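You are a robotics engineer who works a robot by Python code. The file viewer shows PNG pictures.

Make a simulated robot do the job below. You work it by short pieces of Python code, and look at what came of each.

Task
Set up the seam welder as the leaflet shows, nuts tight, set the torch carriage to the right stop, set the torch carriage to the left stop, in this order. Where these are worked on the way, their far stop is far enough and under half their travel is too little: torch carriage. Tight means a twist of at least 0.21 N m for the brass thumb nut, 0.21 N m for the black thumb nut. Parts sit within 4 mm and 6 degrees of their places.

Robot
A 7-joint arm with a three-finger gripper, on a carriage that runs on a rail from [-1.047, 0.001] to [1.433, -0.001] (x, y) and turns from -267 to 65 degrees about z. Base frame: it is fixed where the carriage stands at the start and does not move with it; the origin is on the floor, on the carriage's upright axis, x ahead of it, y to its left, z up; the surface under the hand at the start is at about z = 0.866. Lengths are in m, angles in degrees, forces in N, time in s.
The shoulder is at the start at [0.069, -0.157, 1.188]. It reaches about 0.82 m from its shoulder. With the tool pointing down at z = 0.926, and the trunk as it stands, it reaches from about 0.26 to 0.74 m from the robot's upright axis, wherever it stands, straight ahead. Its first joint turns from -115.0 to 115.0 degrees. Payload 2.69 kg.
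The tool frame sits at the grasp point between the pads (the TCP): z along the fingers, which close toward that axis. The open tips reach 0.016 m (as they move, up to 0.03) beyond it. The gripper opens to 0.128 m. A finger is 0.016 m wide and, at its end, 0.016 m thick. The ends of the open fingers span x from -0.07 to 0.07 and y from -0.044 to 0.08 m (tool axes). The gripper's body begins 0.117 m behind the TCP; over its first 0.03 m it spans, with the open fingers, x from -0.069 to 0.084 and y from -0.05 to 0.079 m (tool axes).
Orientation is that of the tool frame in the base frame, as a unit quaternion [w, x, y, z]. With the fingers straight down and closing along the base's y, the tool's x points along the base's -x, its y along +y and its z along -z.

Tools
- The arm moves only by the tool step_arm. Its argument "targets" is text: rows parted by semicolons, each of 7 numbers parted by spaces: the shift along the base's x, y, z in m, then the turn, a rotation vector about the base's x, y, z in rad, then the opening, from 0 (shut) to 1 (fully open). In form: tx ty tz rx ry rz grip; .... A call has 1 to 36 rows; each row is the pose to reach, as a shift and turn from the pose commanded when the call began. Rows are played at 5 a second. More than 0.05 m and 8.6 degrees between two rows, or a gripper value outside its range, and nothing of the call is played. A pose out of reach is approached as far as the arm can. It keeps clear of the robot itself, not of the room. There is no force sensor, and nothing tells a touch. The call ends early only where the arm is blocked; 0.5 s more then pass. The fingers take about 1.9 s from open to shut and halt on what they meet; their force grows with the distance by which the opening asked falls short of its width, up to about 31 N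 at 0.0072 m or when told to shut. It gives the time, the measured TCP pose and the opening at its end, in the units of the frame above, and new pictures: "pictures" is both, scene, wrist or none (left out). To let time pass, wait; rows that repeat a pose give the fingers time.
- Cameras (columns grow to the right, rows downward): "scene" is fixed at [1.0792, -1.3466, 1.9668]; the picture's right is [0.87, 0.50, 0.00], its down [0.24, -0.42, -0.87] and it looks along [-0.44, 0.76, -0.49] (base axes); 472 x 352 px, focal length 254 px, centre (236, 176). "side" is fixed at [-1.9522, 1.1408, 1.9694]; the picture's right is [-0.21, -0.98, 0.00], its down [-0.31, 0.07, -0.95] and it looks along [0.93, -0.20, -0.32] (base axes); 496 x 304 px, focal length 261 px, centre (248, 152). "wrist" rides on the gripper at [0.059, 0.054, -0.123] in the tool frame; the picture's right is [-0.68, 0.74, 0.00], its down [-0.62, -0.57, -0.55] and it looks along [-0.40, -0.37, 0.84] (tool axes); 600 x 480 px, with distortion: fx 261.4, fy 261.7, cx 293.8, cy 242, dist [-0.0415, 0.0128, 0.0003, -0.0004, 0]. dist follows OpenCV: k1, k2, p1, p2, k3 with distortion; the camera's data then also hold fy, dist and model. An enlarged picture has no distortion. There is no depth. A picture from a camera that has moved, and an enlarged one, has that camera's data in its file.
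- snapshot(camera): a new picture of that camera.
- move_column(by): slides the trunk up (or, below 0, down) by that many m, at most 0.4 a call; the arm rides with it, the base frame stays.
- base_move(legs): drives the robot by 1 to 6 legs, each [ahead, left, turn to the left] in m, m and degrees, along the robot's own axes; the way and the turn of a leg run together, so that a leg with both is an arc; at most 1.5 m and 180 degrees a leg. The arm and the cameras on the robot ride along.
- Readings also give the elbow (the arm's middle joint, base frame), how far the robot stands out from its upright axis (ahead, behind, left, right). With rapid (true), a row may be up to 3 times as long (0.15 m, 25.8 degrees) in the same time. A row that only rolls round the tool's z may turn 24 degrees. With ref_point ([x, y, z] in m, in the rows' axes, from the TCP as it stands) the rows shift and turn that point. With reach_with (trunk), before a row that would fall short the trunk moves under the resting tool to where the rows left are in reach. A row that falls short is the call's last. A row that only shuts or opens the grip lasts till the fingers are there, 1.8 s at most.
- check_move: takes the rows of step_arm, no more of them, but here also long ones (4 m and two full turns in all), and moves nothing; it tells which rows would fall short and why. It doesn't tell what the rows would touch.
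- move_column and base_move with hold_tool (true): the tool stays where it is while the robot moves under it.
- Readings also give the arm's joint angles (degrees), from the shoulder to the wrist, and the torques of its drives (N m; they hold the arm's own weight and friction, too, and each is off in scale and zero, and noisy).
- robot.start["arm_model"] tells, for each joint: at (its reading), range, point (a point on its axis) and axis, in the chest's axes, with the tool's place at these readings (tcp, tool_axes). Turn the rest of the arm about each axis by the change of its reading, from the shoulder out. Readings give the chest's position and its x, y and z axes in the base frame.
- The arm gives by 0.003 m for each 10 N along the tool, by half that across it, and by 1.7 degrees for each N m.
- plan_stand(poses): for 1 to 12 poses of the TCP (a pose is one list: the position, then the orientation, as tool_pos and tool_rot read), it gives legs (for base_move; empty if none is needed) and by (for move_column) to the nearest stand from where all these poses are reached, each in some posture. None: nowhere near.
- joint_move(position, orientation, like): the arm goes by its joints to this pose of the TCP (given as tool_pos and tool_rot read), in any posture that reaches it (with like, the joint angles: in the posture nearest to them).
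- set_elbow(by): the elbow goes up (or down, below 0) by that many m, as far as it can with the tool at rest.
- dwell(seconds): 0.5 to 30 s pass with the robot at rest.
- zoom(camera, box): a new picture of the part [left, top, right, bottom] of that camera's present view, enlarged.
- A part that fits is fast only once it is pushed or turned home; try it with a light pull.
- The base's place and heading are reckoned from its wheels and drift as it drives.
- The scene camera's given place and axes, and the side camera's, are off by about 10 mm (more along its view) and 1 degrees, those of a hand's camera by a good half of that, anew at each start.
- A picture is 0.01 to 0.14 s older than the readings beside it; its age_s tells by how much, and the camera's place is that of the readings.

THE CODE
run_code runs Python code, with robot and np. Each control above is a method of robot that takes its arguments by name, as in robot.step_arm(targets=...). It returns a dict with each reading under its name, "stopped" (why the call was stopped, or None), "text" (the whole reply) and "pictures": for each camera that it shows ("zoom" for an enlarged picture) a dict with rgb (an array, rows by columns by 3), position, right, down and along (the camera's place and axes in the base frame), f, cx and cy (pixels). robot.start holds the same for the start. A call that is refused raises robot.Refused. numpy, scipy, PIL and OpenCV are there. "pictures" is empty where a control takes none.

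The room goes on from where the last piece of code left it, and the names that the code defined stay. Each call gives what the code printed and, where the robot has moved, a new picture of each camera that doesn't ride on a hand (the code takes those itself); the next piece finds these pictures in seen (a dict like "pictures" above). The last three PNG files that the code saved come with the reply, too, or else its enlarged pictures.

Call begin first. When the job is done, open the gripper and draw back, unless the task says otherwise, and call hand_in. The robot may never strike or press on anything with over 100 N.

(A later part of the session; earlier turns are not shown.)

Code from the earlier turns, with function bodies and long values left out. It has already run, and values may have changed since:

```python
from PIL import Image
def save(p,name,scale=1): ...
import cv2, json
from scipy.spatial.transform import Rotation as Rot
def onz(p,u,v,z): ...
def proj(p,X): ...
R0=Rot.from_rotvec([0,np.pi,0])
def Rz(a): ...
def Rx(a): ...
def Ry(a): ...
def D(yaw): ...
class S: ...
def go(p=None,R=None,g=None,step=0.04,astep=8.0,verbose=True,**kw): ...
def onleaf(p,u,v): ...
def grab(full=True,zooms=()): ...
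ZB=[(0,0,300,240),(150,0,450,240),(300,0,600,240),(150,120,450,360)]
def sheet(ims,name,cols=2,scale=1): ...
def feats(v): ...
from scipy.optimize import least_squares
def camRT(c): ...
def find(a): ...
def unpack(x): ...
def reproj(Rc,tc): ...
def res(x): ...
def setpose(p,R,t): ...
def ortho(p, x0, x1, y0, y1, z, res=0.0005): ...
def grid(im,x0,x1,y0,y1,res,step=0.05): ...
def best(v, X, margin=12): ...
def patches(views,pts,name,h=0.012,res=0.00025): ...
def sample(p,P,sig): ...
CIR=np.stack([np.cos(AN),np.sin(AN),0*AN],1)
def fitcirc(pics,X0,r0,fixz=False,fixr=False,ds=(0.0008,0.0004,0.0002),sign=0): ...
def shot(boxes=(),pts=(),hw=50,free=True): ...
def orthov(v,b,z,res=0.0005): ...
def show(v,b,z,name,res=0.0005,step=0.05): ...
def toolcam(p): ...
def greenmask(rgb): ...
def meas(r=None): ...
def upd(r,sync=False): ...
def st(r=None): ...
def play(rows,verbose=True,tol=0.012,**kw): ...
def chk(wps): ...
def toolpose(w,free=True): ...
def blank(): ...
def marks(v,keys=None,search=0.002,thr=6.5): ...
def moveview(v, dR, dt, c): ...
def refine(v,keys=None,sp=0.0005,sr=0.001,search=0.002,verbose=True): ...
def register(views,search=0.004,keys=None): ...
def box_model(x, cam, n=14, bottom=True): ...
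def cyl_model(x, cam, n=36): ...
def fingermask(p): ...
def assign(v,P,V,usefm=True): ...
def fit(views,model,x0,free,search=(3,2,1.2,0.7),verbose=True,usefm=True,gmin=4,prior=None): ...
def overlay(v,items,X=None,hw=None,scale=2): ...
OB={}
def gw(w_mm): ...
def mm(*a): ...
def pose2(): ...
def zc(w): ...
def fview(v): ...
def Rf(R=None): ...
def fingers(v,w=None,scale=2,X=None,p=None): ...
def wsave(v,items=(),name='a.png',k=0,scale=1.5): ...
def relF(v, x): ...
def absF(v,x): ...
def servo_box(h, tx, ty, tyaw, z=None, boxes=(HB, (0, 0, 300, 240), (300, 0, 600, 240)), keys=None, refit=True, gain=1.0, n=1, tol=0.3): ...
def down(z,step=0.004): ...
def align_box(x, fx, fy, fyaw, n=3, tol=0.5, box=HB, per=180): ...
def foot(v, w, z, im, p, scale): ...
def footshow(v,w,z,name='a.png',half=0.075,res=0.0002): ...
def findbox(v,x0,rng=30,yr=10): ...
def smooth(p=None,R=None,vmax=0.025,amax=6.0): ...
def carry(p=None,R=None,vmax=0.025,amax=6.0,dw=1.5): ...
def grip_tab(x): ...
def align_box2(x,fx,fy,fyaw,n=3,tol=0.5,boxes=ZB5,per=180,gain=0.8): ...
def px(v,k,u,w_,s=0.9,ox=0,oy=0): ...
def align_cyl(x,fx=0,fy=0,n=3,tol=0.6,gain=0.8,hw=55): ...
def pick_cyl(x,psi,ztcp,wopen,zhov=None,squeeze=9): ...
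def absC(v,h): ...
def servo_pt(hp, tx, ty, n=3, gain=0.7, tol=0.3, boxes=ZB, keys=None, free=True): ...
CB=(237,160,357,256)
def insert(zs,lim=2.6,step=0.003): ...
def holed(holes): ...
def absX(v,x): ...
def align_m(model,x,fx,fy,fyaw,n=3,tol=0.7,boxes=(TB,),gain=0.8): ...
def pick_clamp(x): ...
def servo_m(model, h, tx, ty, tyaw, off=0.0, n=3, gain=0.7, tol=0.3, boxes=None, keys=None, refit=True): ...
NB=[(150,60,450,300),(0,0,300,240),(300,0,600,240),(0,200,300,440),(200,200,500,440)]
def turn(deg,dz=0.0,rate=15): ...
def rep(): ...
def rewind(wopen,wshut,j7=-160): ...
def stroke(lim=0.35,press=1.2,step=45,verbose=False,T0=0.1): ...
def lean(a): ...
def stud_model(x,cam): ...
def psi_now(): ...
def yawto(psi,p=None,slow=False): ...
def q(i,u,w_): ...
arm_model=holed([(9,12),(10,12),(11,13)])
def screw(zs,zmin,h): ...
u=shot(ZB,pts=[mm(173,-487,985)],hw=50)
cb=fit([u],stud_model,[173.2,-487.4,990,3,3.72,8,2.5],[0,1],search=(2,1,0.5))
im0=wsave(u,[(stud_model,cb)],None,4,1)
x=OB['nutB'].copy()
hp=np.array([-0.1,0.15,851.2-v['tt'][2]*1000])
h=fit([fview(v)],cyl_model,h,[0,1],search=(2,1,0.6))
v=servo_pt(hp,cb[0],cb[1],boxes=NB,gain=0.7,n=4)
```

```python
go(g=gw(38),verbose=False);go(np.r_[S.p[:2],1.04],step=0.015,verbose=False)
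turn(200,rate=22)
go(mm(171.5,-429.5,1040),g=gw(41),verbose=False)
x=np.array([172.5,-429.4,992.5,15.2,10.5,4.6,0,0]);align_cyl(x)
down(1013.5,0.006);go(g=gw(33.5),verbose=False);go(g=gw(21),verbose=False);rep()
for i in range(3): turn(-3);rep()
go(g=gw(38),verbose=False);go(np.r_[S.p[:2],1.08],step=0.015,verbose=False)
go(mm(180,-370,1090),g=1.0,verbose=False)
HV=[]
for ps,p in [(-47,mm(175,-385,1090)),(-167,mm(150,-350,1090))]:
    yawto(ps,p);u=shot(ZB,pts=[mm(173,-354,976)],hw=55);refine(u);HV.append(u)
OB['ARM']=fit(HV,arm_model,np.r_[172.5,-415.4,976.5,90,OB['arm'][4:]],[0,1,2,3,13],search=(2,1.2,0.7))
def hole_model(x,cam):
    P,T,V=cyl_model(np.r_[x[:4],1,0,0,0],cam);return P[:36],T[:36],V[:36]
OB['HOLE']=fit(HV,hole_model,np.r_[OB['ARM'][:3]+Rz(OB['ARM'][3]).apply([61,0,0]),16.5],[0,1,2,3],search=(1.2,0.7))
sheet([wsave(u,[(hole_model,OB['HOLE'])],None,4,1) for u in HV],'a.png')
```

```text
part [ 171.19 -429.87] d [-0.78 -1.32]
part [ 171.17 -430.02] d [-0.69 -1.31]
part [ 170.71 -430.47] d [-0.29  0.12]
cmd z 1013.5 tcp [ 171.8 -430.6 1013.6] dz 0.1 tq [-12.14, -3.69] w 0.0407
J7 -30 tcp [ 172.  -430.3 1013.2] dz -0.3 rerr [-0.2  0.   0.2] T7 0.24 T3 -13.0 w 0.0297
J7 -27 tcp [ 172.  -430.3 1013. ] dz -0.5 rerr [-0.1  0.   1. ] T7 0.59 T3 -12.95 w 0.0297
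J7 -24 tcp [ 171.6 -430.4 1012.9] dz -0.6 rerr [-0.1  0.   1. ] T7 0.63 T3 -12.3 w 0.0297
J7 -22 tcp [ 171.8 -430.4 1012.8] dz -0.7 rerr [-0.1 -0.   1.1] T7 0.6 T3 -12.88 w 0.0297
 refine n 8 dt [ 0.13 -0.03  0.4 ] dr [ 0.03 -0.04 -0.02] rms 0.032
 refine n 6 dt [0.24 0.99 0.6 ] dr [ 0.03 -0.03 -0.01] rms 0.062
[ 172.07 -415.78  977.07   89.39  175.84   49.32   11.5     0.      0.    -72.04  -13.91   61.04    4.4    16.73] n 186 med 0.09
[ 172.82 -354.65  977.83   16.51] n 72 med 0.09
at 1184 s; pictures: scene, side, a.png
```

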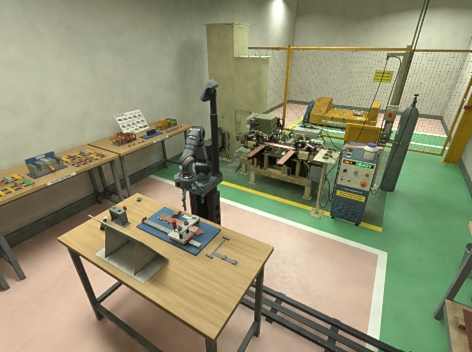

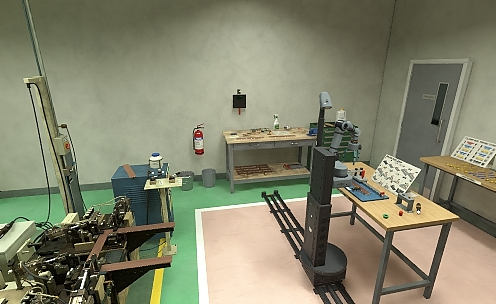

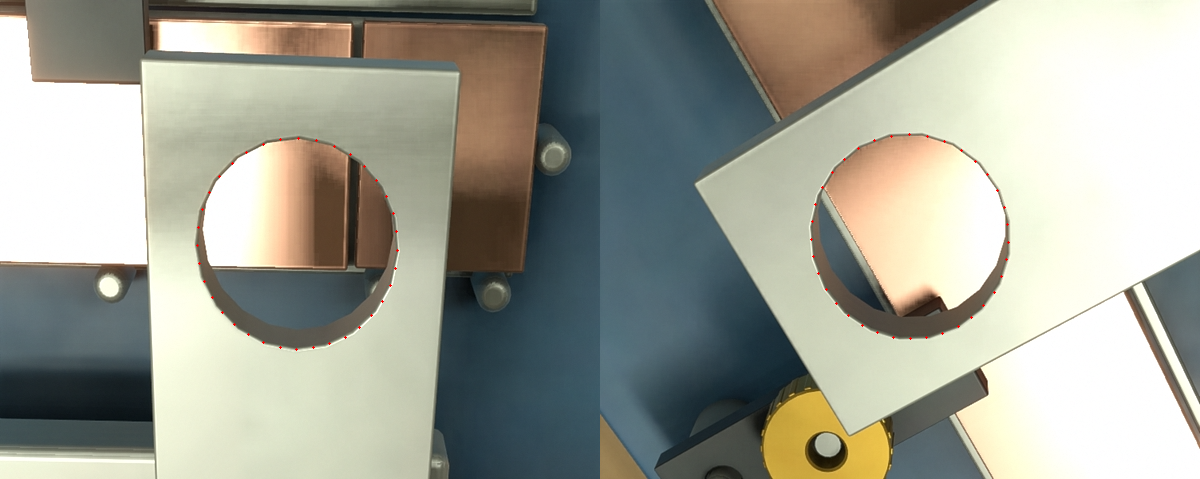

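```python
def greenmask(rgb):
    h=cv2.cvtColor(rgb,cv2.COLOR_RGB2HSV);return ((h[:,:,0]>73)&(h[:,:,0]<95)&(h[:,:,1]>70)).astype(np.float32)
yawto(-110,mm(-150,-350,1080))
go(mm(-466,-276,1000),g=gw(56),verbose=False)
x=OB['bush'].copy();x[2:6]=[871.2,20.8,8.5,12.5]
v,h=pick_cyl(x,-110,893.5,56)
hp=np.array([-0.1,0.15,851.2-v['tt'][2]*1000]);print(hp)
CB2=(222,140,372,260)
carry(np.r_[S.p[:2],0.96]);v=shot([CB2]);h=fit([fview(v)],cyl_model,h,[0,1],search=(2,1,0.6));h2=fit([fview(v)],cyl_model,h,[0,1,2,6,7],search=(1,0.6));im1=wsave(fview(v),[(cyl_model,h)],None,scale=1)
carry(mm(-100,-350,1060),vmax=0.03);carry(mm(172,-354,1060),D(-60),vmax=0.03);carry(mm(171.5,-355,1026));st()
v=servo_pt(hp,172.8,-354.65,boxes=NB,gain=0.7,n=4)
sheet([im1,wsave(v,[(hole_model,OB['HOLE'])],None,0,1)],'a.png')
```

```text
part [-466.96 -276.  ] d [-1.18 -1.28]
part [-466.88 -276.01] d [-0.38 -0.6 ]
part [-466.74 -275.51] d [0.67 0.06]
cmd z 893.5 tcp [-466.5 -274.   893.9] dz 0.4 tq [-14.64, -2.78] w 0.0556
t 1194.1 pos [-465.9 -274.4  894.2] err [1.6 2.7 0.7] rerr [0.2 0.1 0.2] w 0.0403 J [ -5  85  45 105  -9  35 -70]
[ -0.09   0.18 -22.64  20.8    8.5   12.5    0.     0.  ] n 75 med 0.10
[ -0.1      0.15   -42.6399]
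t 1195.7 pos [-466.9 -276.   960. ] err [0.6 1.1 0. ] rerr [0.1 0.3 0.2] w 0.0323 J [ -3  82  34 105 -12  46 -73]
Traceback (most recent call last):
  File "code106", line 10, in <module>
    carry(np.r_[S.p[:2],0.96]);v=shot([CB2]);h=fit([fview(v)],cyl_model,h,[0,1],search=(2,1,0.6));h2=fit([fview(v)],cyl_model,h,[0,1,2,6,7],search=(1,0.6));im1=wsave(fview(v),[(cyl_model,h)],None,scale=1)
    ~~~~~^^^^^^^^^^^^^^^^^^^^^
  File "code48", line 12, in carry
    if abs(r['gripper_width']-w0)*1000>dw: st(r);raise RuntimeError('grip changed from %.4f'%w0)
                                                 ^^^^^^^^^^^^^^^^^^^^^^^^^^^^^^^^^^^^^^^^^^^^^^^
RuntimeError: grip changed from 0.0403
at 1196 s; pictures: scene, side, 2764_zoom.png, 2767_zoom.png, 2774_zoom.png
```

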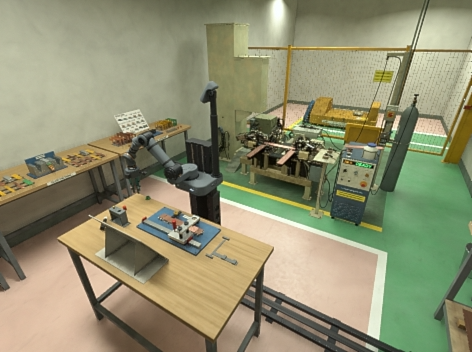

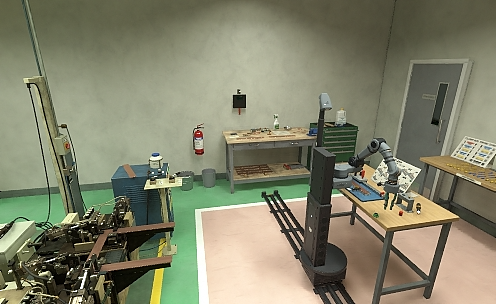

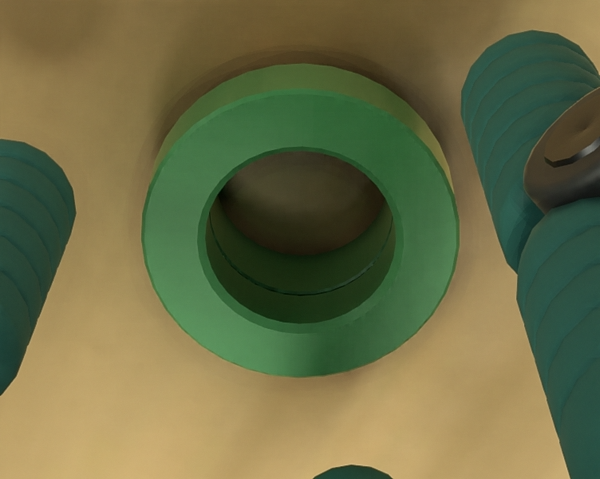

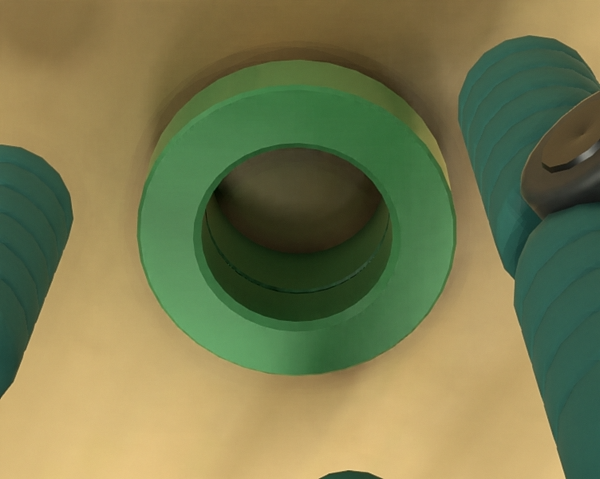

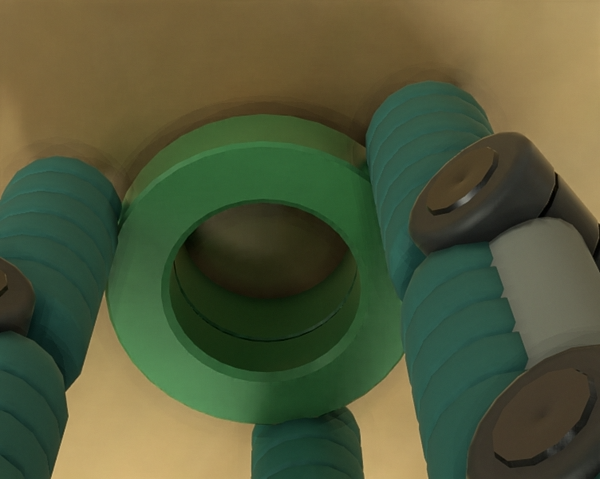

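```python
z=robot.zoom(camera='scene',box=[120,180,180,225])['pictures']['zoom'];save(z,'b.png',1.5)
z=robot.zoom(camera='side',box=[355,195,415,232])['pictures']['zoom'];save(z,'c.png',1.5)
v=shot();save(v['W'],'a.png',1.5)
```

```text
at 1196 s; pictures: b.png, c.png, a.png
```

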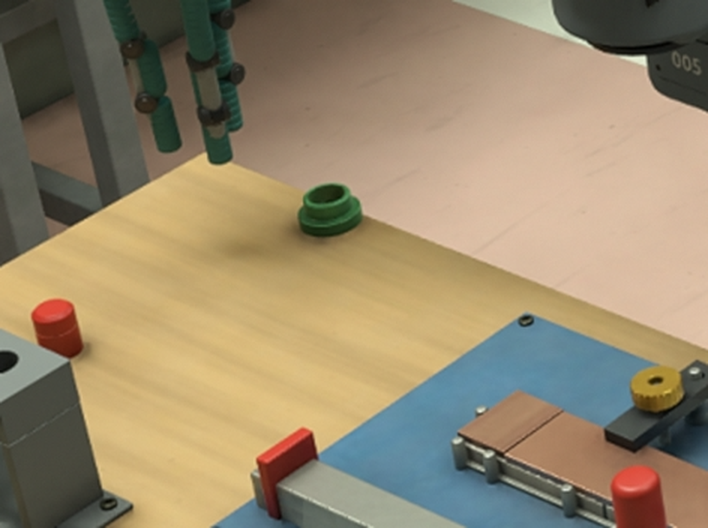

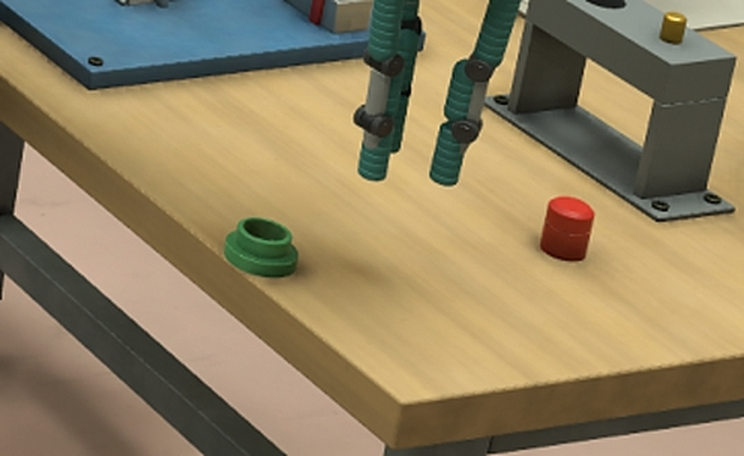

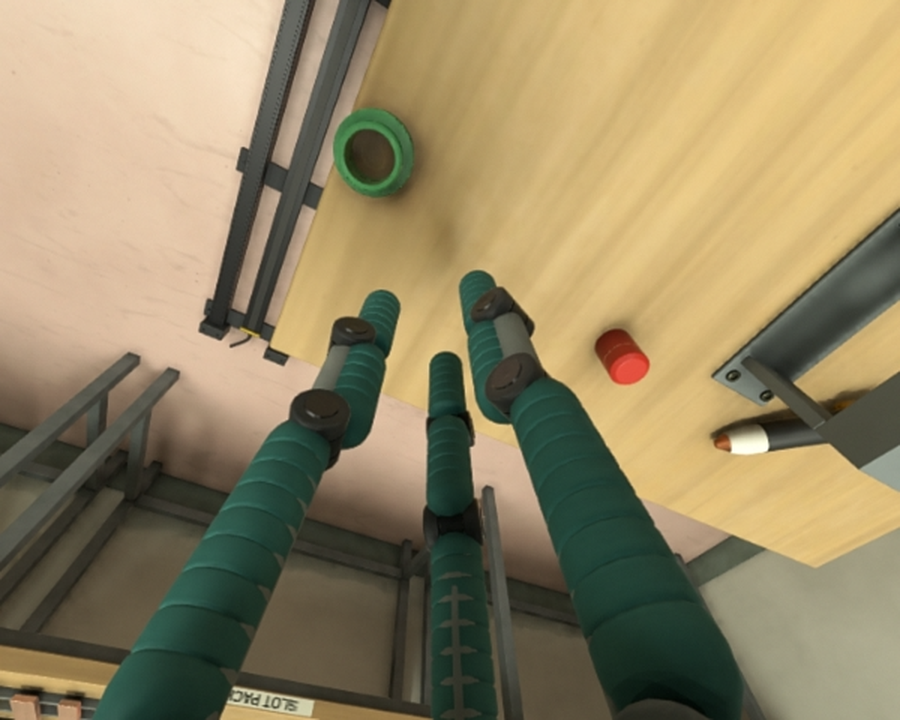

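```python
X=onz(v['W'],371/1.5,155/1.5,0.871)*1000;print(X)
go(mm(X[0],X[1]-10,990),g=gw(70),verbose=False)
BV=[shot(pts=[X/1000],hw=50)]
yawto(-200,mm(X[0]-10,X[1]-15,960));BV.append(shot(pts=[X/1000],hw=55))
yawto(-100,mm(X[0]-60,X[1]-20,930));BV.append(shot(pts=[X/1000],hw=55))
yawto(-110,mm(X[0]+70,X[1]-40,930));BV.append(shot(pts=[X/1000],hw=55))
def two_model(x,cam):
    # x: cx,cy,ztop, r1,H1, rhole, r2,H2, tiltx,tilty : upper cylinder on a lower one
    P,T,V=cyl_model(np.r_[x[:3],x[3:6],x[8:10]],cam);c=x[:3]+(Ry(x[9])*Rx(x[8])).apply([0,0,-x[4]])
    P2,T2,V2=cyl_model(np.r_[c,x[6:8],0,x[8:10]],cam)
    if x[6]>x[3]:
        d=cam*1000-c;d[2]=0;V2[:36]&=((P2[:36]*1000-c)@d)/np.linalg.norm(d)/x[6]>-0.3
    else: V2[:]=False
    return np.r_[P,P2],np.r_[T,T2],np.r_[V,V2]
x=fit(BV,two_model,np.r_[X[:2],871.2,16,11.5,13,20.8,8.5,0,0],[0,1,2],search=(4,3,2));x=fit(BV,two_model,x,[0,1,2,3,4,5,6,7],search=(1.5,1,0.6));OB['bushinv']=x
sheet([wsave(u,[(two_model,x)],None,0,1) for u in BV],'a.png')
```

```text
[-429.0719 -218.6519  871.    ]
[-430.49 -218.24  870.3    16.     11.5    13.     20.8     8.5     0.      0.  ] n 497 med 0.36
[-430.5  -218.25  870.6    15.58   12.98   12.75   20.9    10.23    0.      0.  ] n 471 med 0.12
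at 1203 s; pictures: scene, side, a.png
```

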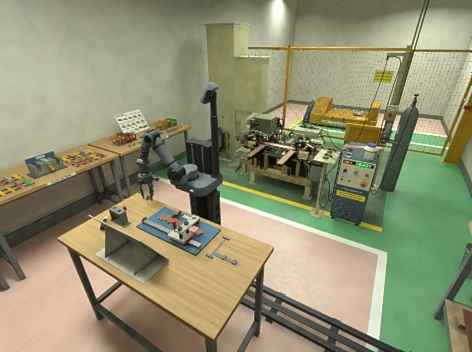

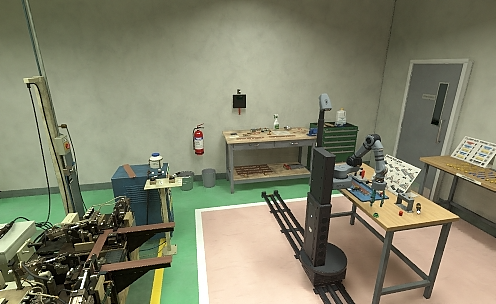

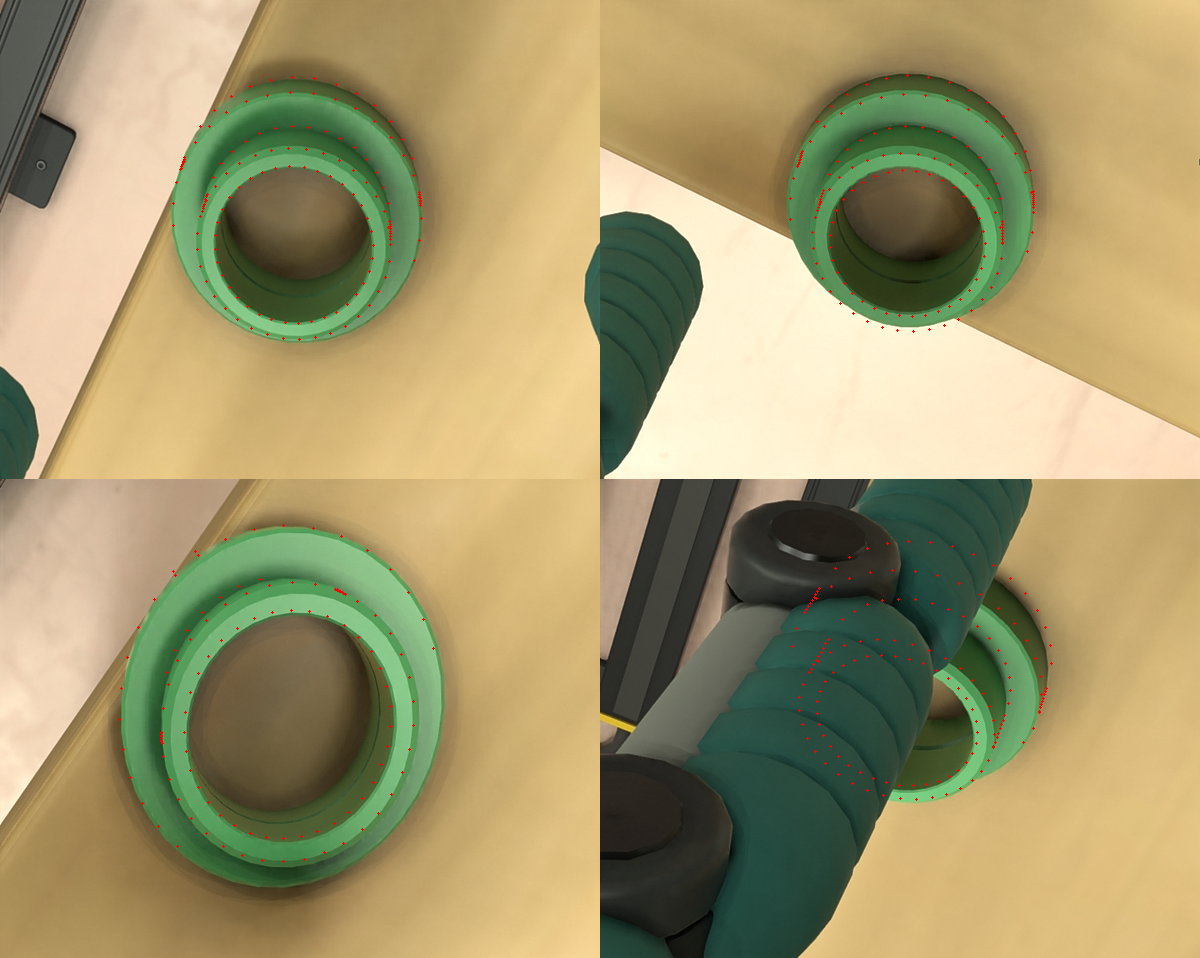

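```python
def align_any(model,x,fx=0,fy=0,n=3,tol=0.6,gain=0.8,hw=60):
    for it in range(n):
        v=shot(pts=[x[:3]/1000],hw=hw);x[:]=fit([v],model,x,[0,1],search=(3,2,1,0.6),verbose=False)
        d=(x[:3]-(v['Rt']*R0.inv()).apply([fx,fy,0]))/1000-v['tt'];d[2]=0
        print('part',np.round(x[:2],2),'d',np.round(d[:2]*1000,2))
        if np.linalg.norm(d)*1000<tol: break
        go(S.p+d*gain,verbose=False)
    return v
x=OB['bushinv'].copy();x[2:8]=[871,15.8,12,12.8,20.9,8]
yawto(-120,mm(x[0],x[1]-1.5,935));go(g=gw(50),verbose=False);down(910)
align_any(two_model,x)
down(896);down(890.3)
go(g=gw(36),verbose=False);go(g=gw(28))
v=shot([CB2],free=False);h=x.copy();h[:3]=[0,0,871-v['tt'][2]*1000];h=fit([fview(v)],two_model,h,[0,1],search=(2,1,0.6));im1=wsave(fview(v),[(two_model,h)],None,scale=1)
carry(S.p+mm(30,-110,0.3),vmax=0.008,dw=1.2);st()
carry(S.p+mm(0,0,6),vmax=0.002,dw=1.2);upd(robot.dwell(seconds=5));st()
v=shot([CB2]);h2=fit([fview(v)],two_model,h,[0,1,2,8,9],search=(2,1,0.6));sheet([im1,wsave(fview(v),[(two_model,h)],None,scale=1)],'a.png')
```

```text
cmd z 910.0 tcp [-429.2 -218.8  910.1] dz 0.1 tq [-13.0, -2.51] w 0.0503
part [-429.94 -218.73] d [-0.51  0.25]
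cmd z 896.0 tcp [-429.  -217.8  895.4] dz -0.6 tq [-13.25, -2.2] w 0.0503
cmd z 890.3 tcp [-428.9 -217.7  890.2] dz -0.1 tq [-13.23, -2.26] w 0.0503
t 1210.5 pos [-430.  -218.2  890.2] err [ 0.5  1.5 -0.1] rerr [-0.3  0.1  0.3] w 0.0305 J [ -1  90  39 120  -6  24 -67]
[  0.48   0.05 -20.01  15.8   12.    12.8   20.9    8.     0.     0.  ] n 77 med 0.11
t 1215.2 pos [-398.4 -329.3  891.5] err [2.1 0.5 0.9] rerr [-0.2  0.1  0.3] w 0.0305 J [-10  79  40 116  -6  27 -48]
t 1221.5 pos [-398.9 -328.8  896.9] err [1.6 1.  0.3] rerr [-0.3  0.1  0.3] w 0.0305 J [-10  79  39 117  -7  28 -48]
[  0.51  -0.46 -19.56  15.8   12.    12.8   20.9    8.     5.     2.06] n 90 med 0.11
at 1221 s; pictures: scene, side, a.png
```

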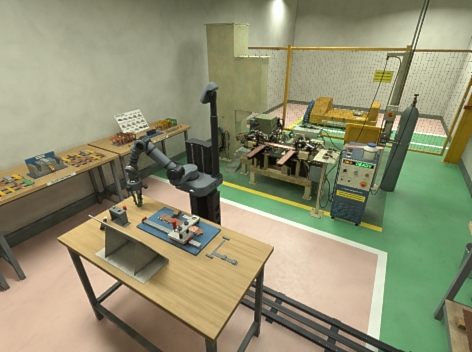

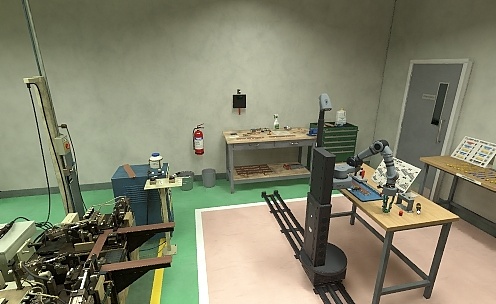

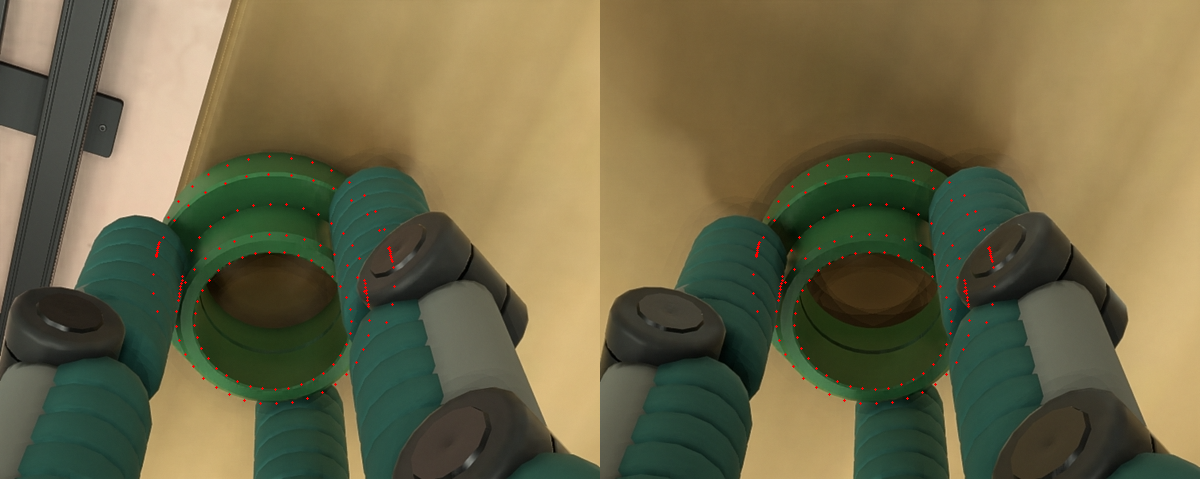

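```python
hp=np.array([0.2,0.1,-39.3])
k=dict(vmax=0.012,amax=4,dw=1.2)
carry(mm(-399,-330,935),vmax=0.006,dw=1.2);carry(mm(-250,-354,965),**k);carry(mm(-50,-354,985),**k);carry(mm(60,-354,1045),D(-60),**k);carry(mm(171.5,-355,1040),**k);carry(mm(171.5,-355,1022),vmax=0.005,dw=1.2);st()
v=servo_pt(hp,172.8,-354.65,boxes=NB,gain=0.7,n=3,tol=0.5)
ok,z=insert([1019,1017,1015.5,1014.5],lim=1.8,step=0.002)
assert z<1018.5
go(np.r_[S.p[:2],(z-0.3)/1000],verbose=False);go(g=gw(40),verbose=False);go(S.p+mm(0,0,45),step=0.008,verbose=False)
v=shot([CB2]+NB);refine(v);x=fit([v],two_model,np.r_[172.8,-354.6,997.3,h[3:]],[0,1],search=(3,2,1,0.6));wsave(v,[(two_model,x)],scale=1)
```

```text
t 1243.8 pos [ 172.6 -353.6 1022.5] err [1.1 1.4 0.5] rerr [-0.2 -0.1 -0.2] w 0.0305 J [-84  59  15 119 -14  54 -20]
 refine n 6 dt [ 0.29 -0.14 -0.23] dr [-0.02 -0.03 -0.03] rms 0.032
pt [ 172.88 -354.66  983.01] d [-0.08  0.01] tilt [-0.09  0.3 ]
  z 1019.0 xy [ 172.2 -353.6] dz 0.1 tq -10.59 w 0.0305
  z 1017.0 xy [ 172.7 -353.5] dz 0.3 tq -10.53 w 0.0305
  z 1015.5 xy [ 172.6 -353.6] dz 1.7 tq -9.26 w 0.0305
  z 1014.5 xy [ 172.6 -353.6] dz 2.7 tq -8.46 w 0.0305
 refine n 6 dt [ 0.1  -0.27 -0.07] dr [-0.01 -0.02  0.  ] rms 0.027
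[ 172.71 -354.38  997.3    15.8    12.     12.8    20.9     8.      0.      0.  ] n 125 med 0.08
at 1248 s; pictures: scene, side, a.png
```

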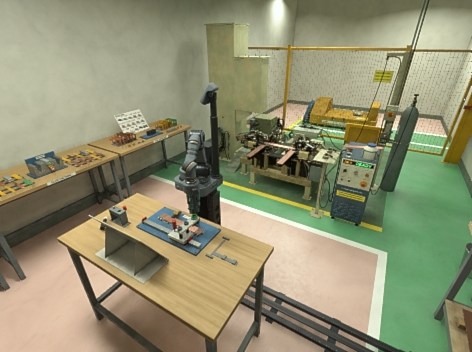

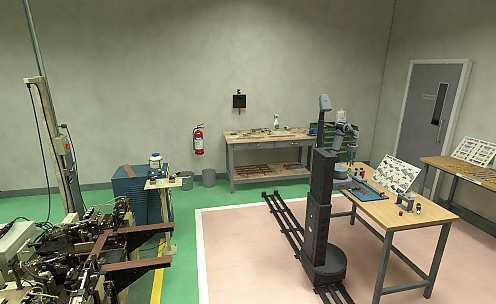

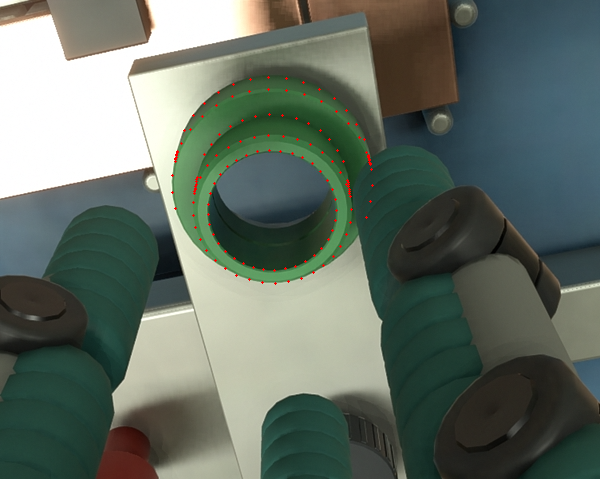

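```python
AM=robot.start['arm_model'];A0=np.array(AM['at']);AP=np.array(AM['point']);AA=np.array(AM['axis']);AA/=np.linalg.norm(AA,axis=1)[:,None];RNG=np.array(AM['range'])
def fk(J,chest,head=-90.9):
    R=Rz(head);t=np.array(chest,float);pts=[]
    for i in range(7):
        pts.append(R.apply(AP[i])+t);Ri=Rot.from_rotvec(AA[i]*np.radians(J[i]-A0[i]));t=t+R.apply(AP[i]-Ri.apply(AP[i]));R=R*Ri
    return R.apply(AM['tcp'])+t,R*R0,np.array(pts)
p_,R_,pts=fk(S.last['joint angles'],S.last['chest position']);print(p_,S.last['tool_pos'],pts[3],S.last['elbow'])
def ik(p,R,chest,J0,head=-90.9):
    def rs(J):
        a,b,_=fk(J,chest,head);return np.r_[(a-p)*1000,np.degrees((b*R.inv()).as_rotvec())*3,(J-J0)*0.003]
    s=least_squares(rs,np.clip(J0,RNG[:,0]+1,RNG[:,1]-1),bounds=(RNG[:,0],RNG[:,1]));return s.x,np.linalg.norm(s.fun[:6])
Hup=Ry(90)*D(90);Hdn=Ry(90)*D(-90)
print(Hup.as_matrix(),Hdn.as_matrix())
for bx in (0.2,0.3,0.45,0.6):
    ch=[bx,0,1.19];J=np.array([-30,30,10,120,-15,55,-10.]);print('base',bx)
    for nm,p,R in [('v',mm(330,-380,1100),D(-90)),('30',mm(320,-370,1080),Ry(30)*D(-90)),('60',mm(300,-360,1060),Ry(60)*D(-90)),('dn',mm(260,-354,1020),Hdn),('dn2',mm(192,-354,979),Hdn)]:
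        J,e=ik(p,R,ch,J)
        if nm[0]=='d': print(' ',nm,np.round(J),round(e,2),np.round(fk(J,ch)[2][3],3))
```

```text
[ 0.1717 -0.3533  1.0627] [0.1731, -0.3535, 1.063] [ 0.0828 -0.1591  1.4469] [0.0817, -0.1606, 1.4437]
[[-0. -0. -1.]
 [-1.  0.  0.]
 [ 0.  1. -0.]] [[-0.  0. -1.]
 [ 1.  0. -0.]
 [ 0. -1. -0.]]
base 0.2
  dn [-58.  12.  70. 115. -78. 104.  61.] 0.0 [ 0.53  -0.344  1.255]
  dn2 [-54.  17.  79. 120. -84.  95.  76.] 0.0 [ 0.496 -0.386  1.211]
base 0.3
  dn [-49.  14.  71. 131. -86.  93.  81.] 0.0 [ 0.571 -0.402  1.249]
  dn2 [-40.  16.  83. 131. -98.  92.  94.] 0.0 [ 0.512 -0.448  1.192]
base 0.45
  dn [ -60.   71.   72.  133. -140.  117.   75.] 0.0 [ 0.527 -0.419  1.246]
  dn2 [ -51.   76.   80.  126. -159.  127.   69.] 0.0 [ 0.439 -0.419  1.203]
base 0.6
  dn [ -75.  114.   71.  107. -164.  107.   54.] 0.0 [ 0.569 -0.319  1.251]
  dn2 [ -80.  126.   82.   82. -164.   94.   51.] 0.0 [ 0.542 -0.288  1.194]
at 1248 s; pictures: none, as the robot has not moved
```

```python
go(mm(120,-340,1130),g=1.0,verbose=False);yawto(-90,mm(0,-340,1130))
r=robot.base_move(legs=[[0,0.305,0]]);upd(r,True);print(r['stopped'],r['robot x, y, heading'],r['chest position'])
RV=[]
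for p,ps in [(mm(150,-310,1110),-90),(mm(20,-350,1100),-140),(mm(60,-340,1100),-200),(mm(30,-330,1100),-40),(mm(200,-330,1110),-137)]:
    yawto(ps,p);RV.append(shot(ZB))
register(RV,search=0.005)
for v in RV: refine(v)
yawto(-90,mm(340,-380,1120));go(g=gw(48),verbose=False)
chk([(mm(320,-370,1100),Ry(45)*D(-90)),(mm(290,-354,1060),Hdn),(mm(260,-354,979),Hdn),(mm(192,-354,979),Hdn),(mm(260,-354,985),Hdn),(mm(270,-354,1030),Rx(90)*Hdn),(mm(260,-354,1030),Hup),(mm(192,-354,999),Hup)])
go(mm(320,-370,1100),Ry(45)*D(-90));go(mm(290,-354,1060),Hdn);print(S.last['elbow'],S.last['chest position'])
z=robot.zoom(camera='scene',box=[150,160,270,260])['pictures']['zoom'];save(z,'a.png',2)
```

```text
None [0.1955, -0.0009, -90.7] [0.196, -0.0008, 1.1692]
n 28 yaw -0.029163573650990447 dt [-0.1592  0.3405] rms 0.46790317585358293
 refine n 7 dt [-0.08 -0.03 -0.49] dr [ 0.02 -0.06 -0.03] rms 0.052
 refine n 7 dt [-0.3  -0.28  0.3 ] dr [-0.01  0.03 -0.02] rms 0.039
 refine n 3 dt [ 0.04 -0.11 -0.61] dr [-0.01 -0.02  0.04] rms 0.026
 refine n 6 dt [ 0.29 -0.04  0.07] dr [-0.01 -0.02 -0.01] rms 0.025
 refine n 5 dt [-0.38  0.13  0.33] dr [ 0.03  0.01 -0.1 ] rms 0.061
every row is in reach
t 1271.3 pos [ 319.1 -368.9 1099. ] err [-0.9  1.1 -1. ] rerr [ 0.   0.1 -0. ] w 0.048 J [-83  52  21 112 -66  92  22]
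t 1272.9 pos [ 288.7 -352.7 1060.6] err [-1.3  1.3  0.6] rerr [0.  0.2 0.2] w 0.048 J [-83  44  62 108 -92 119  41]
[0.5216, -0.2928, 1.2855] [0.1954, -0.0007, 1.1762]
at 1273 s; pictures: scene, side, a.png
```

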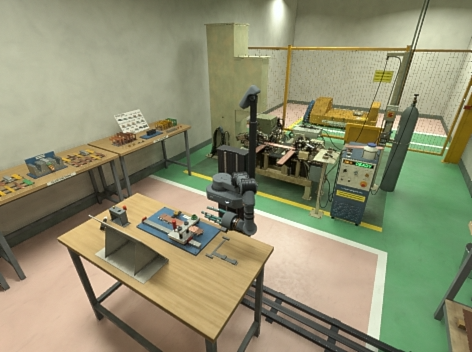

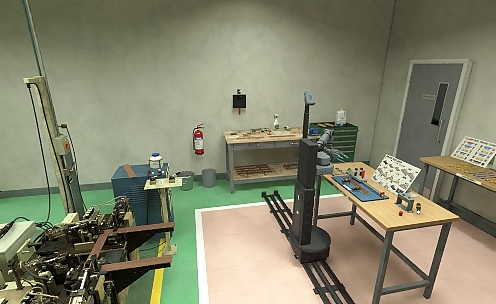

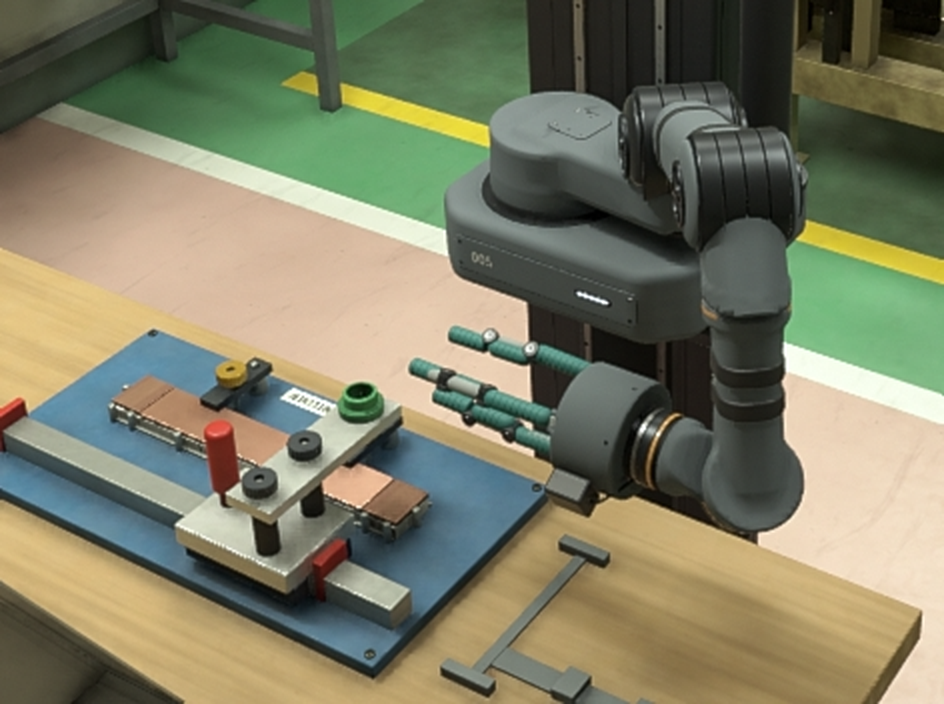

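```python
BX0=np.array([172.7,-354.4,997.3])
go(mm(260,-354.4,1000),step=0.02,verbose=False);go(mm(238,-354.4,979.3),step=0.01)
v=shot([(180,100,420,292)])
def ring(c,r_): return (np.array(c)+CIR*r_)/1000
def drawl(p,lines,scale=1.5,col=(255,0,0)):
    im=cv2.resize(p['rgb'],None,fx=scale,fy=scale,interpolation=cv2.INTER_CUBIC)
    for L in lines:
        for q_ in proj(p,L)*scale:
            if np.all(np.abs(q_)<5000): cv2.circle(im,(int(q_[0]),int(q_[1])),1,col,-1)
    return im
A=OB['ARM'];ls=[box_model(np.r_[A[:2],977.3,A[3],175.8,49.5,12,0,0],v['W']['position'],n=40)[0],ring(BX0,15.8),ring(BX0-[0,0,12],20.9),ring(BX0-[0,0,20],20.9)]
Image.fromarray(drawl(v['Z'][0],ls,2)).save('a.png');print(v['tt']*1000)
```

```text
t 1275.3 pos [ 237.  -352.4  979.4] err [-1.   2.   0.1] rerr [-0.1  0.3  0.1] w 0.048 J [-82  49  76 106 -93 108  57]
[ 237.5984 -353.0564  980.1283]
at 1275 s; pictures: scene, side, a.png
```

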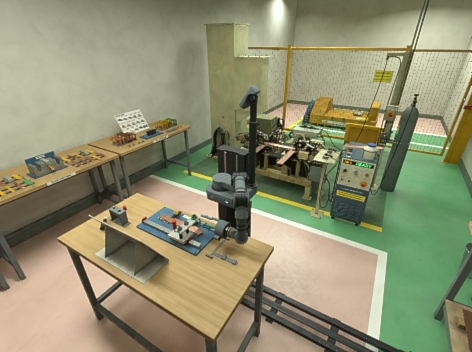

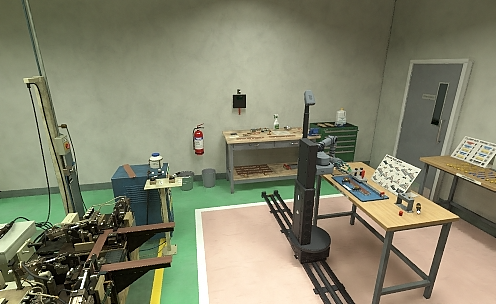

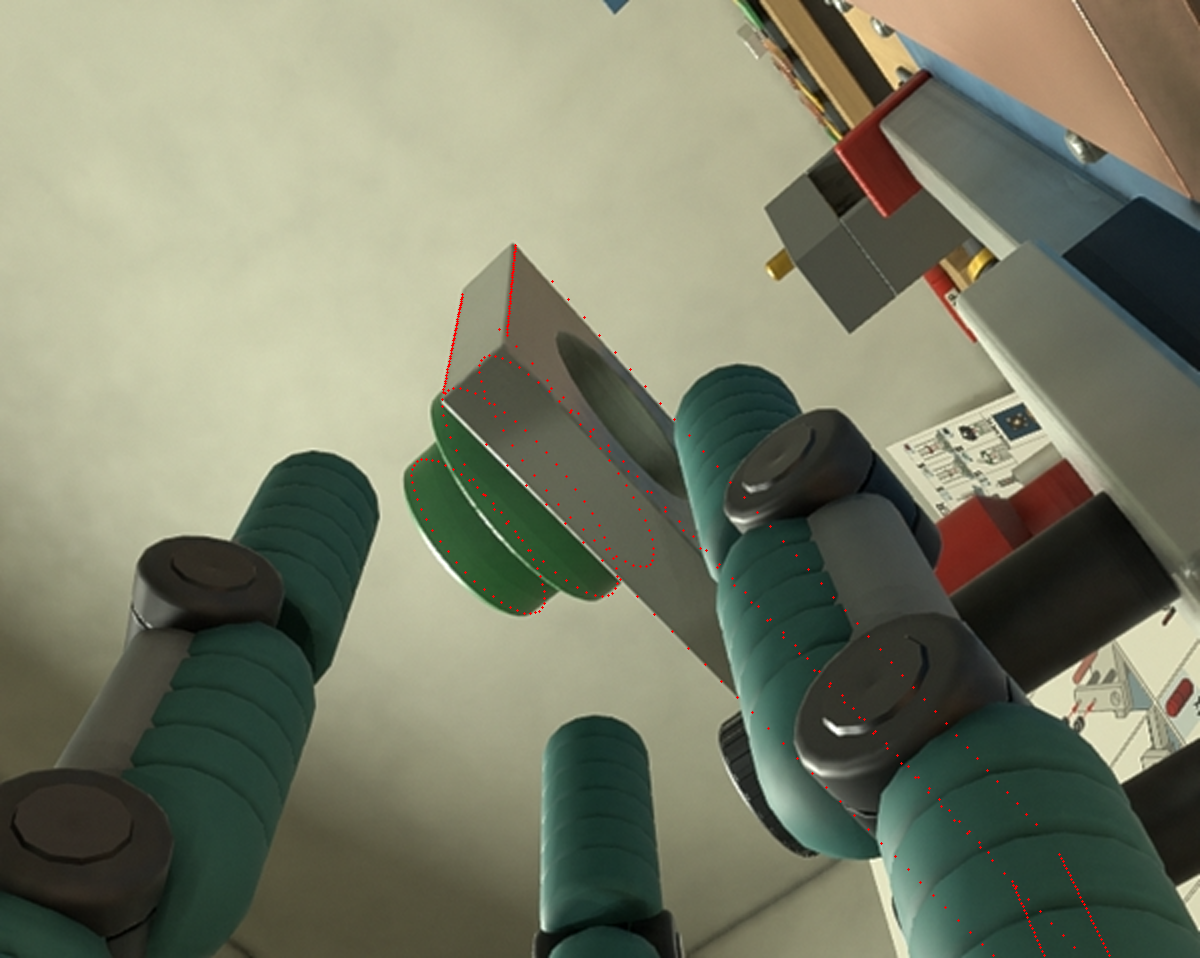

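```python
go(mm(215,-356.0,979.0),step=0.006,verbose=False);R,t=pose2();print(t*1000)
go(mm(192.5,-356.0,979.0),step=0.005,verbose=False);R,t=pose2();print(t*1000)
go(g=gw(43),verbose=False);go(g=gw(34.5));R,t=pose2();print(t*1000)
z=robot.zoom(camera='scene',box=[180,200,225,235])['pictures']['zoom'];save(z,'b.png',2)
v=shot([(200,110,400,270)],free=False);Image.fromarray(drawl(v['Z'][0],ls,1.5)).save('a.png')
```

```text
[ 214.4926 -353.7104  979.5585]
[ 190.7425 -354.0134  978.4436]
t 1279.3 pos [ 190.5 -354.2  980.3] err [-2.   1.8  1.3] rerr [-0.1  0.3 -0. ] w 0.0372 J [ -81   56   74  113 -100  106   62]
[ 190.945  -353.7061  981.5021]
at 1279 s; pictures: scene, side, b.png, a.png
```

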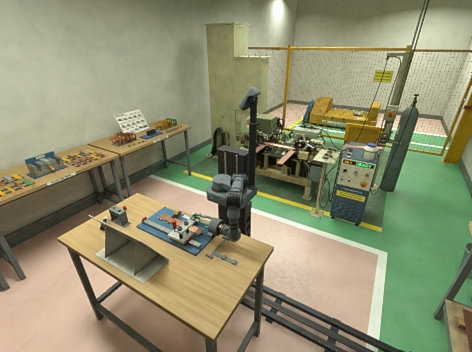

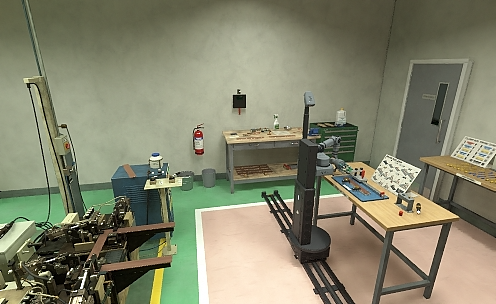

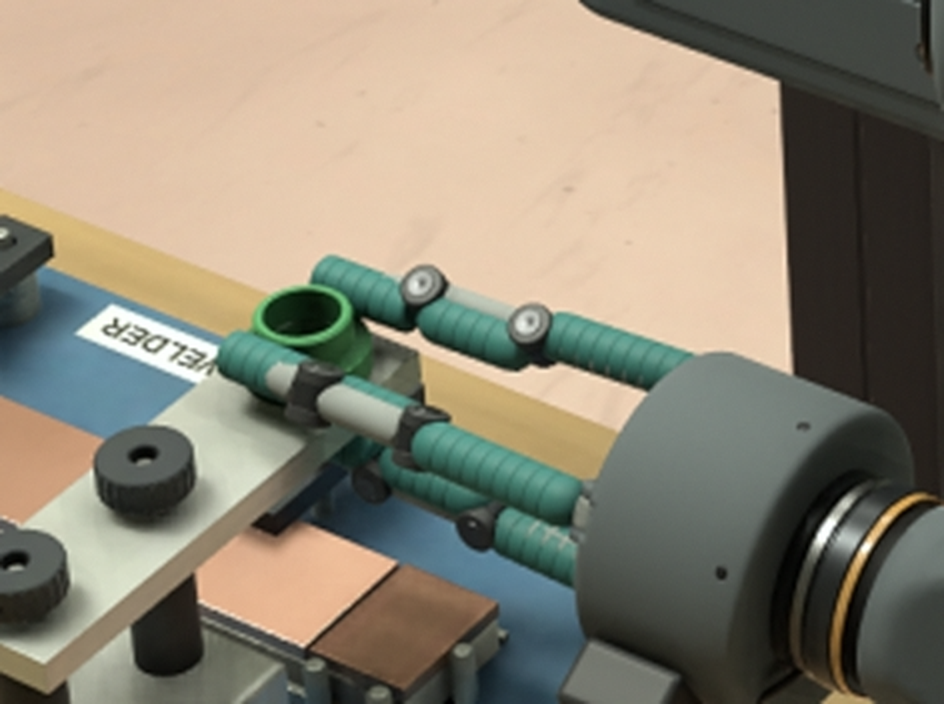

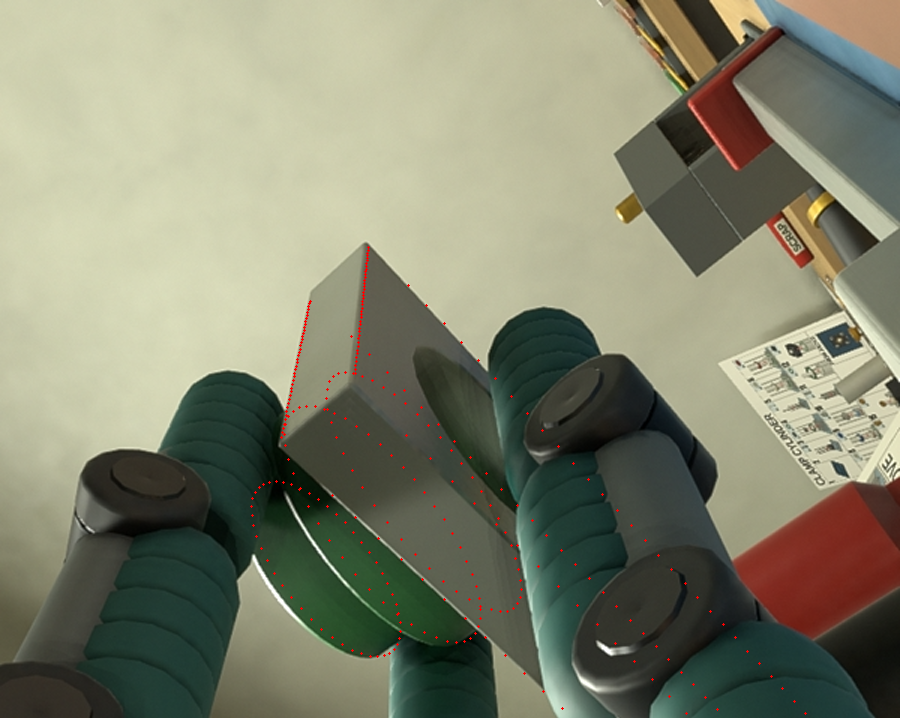

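```python
go(mm(192.5,-356.0,981.8),step=0.001,verbose=False);upd(robot.dwell(seconds=2));st()
carry(mm(232,-356,982),vmax=0.004,dw=1.2);st()
v=shot([(200,110,400,270)]);im1=v['Z'][0]['rgb']
carry(mm(255,-356,1003),vmax=0.006,dw=1.2)
carry(R=Rx(90)*Hdn,amax=5,dw=1.2);carry(R=Hup,amax=5,dw=1.2);st()
v=shot([(200,110,400,270)]);sheet([im1,v['Z'][0]['rgb']],'a.png')
```

```text
t 1282.0 pos [ 191.  -355.3  979.9] err [-1.5  0.7 -1.9] rerr [-0.1  0.1  0. ] w 0.0369 J [-81  56  73 113 -99 106  62]
t 1285.4 pos [ 230.6 -354.6  982. ] err [-1.4  1.4  0. ] rerr [-0.1  0.1  0. ] w 0.0369 J [-82  50  73 108 -94 108  57]
t 1299.3 pos [ 255.1 -354.7 1002.2] err [ 0.1  1.3 -0.8] rerr [-0.1  0.   0.3] w 0.0369 J [ -60   15   68  116  -79  105 -120]
at 1299 s; pictures: scene, side, a.png
```

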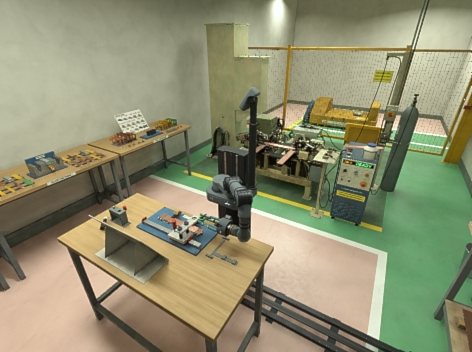

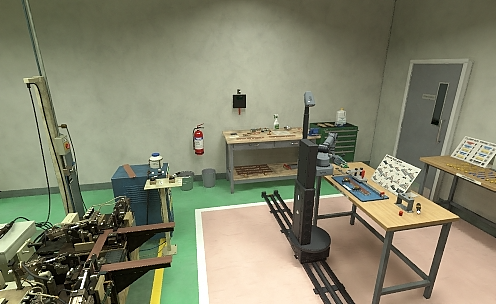

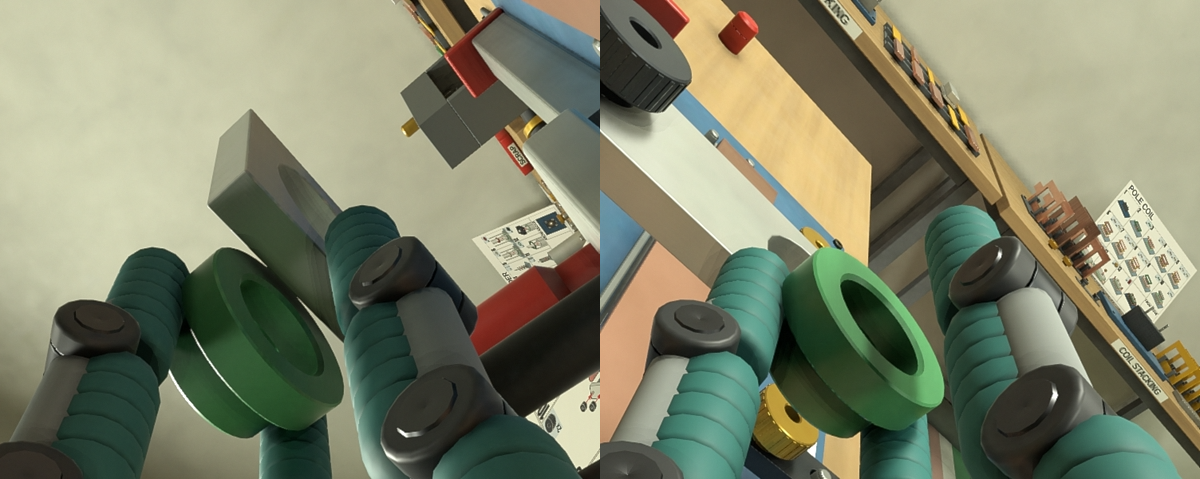

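```python
t=v['tt']*1000
def bush_model(x,cam):
    P,T,V=cyl_model(np.r_[x[:3],20.85,8,13.3,x[3:5]],cam);c=x[:3]+(Ry(x[4])*Rx(x[3])).apply([0,0,-8])
    P2,T2,V2=cyl_model(np.r_[c,15.8,11,0,x[3:5]],cam);V2[:72]=False;V2[108:]=False
    return np.r_[P,P2],np.r_[T,T2],np.r_[V,V2]
xb=fit([v],bush_model,[t[0]-18.2,t[1],t[2]+3.4,0,0],[0,2,3,4],search=(3,2,1,0.6))
print('tool',v['Rt'].inv().apply(xb[:3]-t))
xb2=fit([v],bush_model,xb,[0,1,2,3,4],search=(1,0.6));print('tool',v['Rt'].inv().apply(xb2[:3]-t))
Rb=Ry(xb[4])*Rx(xb[3]);bot=v['Rt'].inv().apply(xb[:3]+Rb.apply([0,0,-20])-t);print('bottom',bot)
im1=wsave(v,[(bush_model,xb)],None,scale=1.2)
carry(mm(225,-356,1010),vmax=0.005,dw=1.2);carry(mm(191.5,-356,1010),vmax=0.005,dw=1.2)
v=shot([(200,110,400,270),(100,60,400,300)]);print(v['Rt'].apply(bot)+v['tt']*1000)
sheet([im1,wsave(v,[(hole_model,OB['HOLE']),(arm_model,OB['ARM'])],None,1,1.2)],'a.png')
```

```text
[ 236.23 -354.34 1006.81    0.02    0.83] n 86 med 0.13
tool [-0.0696  4.1654 18.2157]
[ 237.86 -355.17 1007.47   -0.05    0.34] n 86 med 0.08
tool [ 0.762   4.8269 16.5824]
bottom [ -0.1024 -15.8325  18.501 ]
[ 172.1238 -355.068   994.3264]
at 1304 s; pictures: scene, side, a.png
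```

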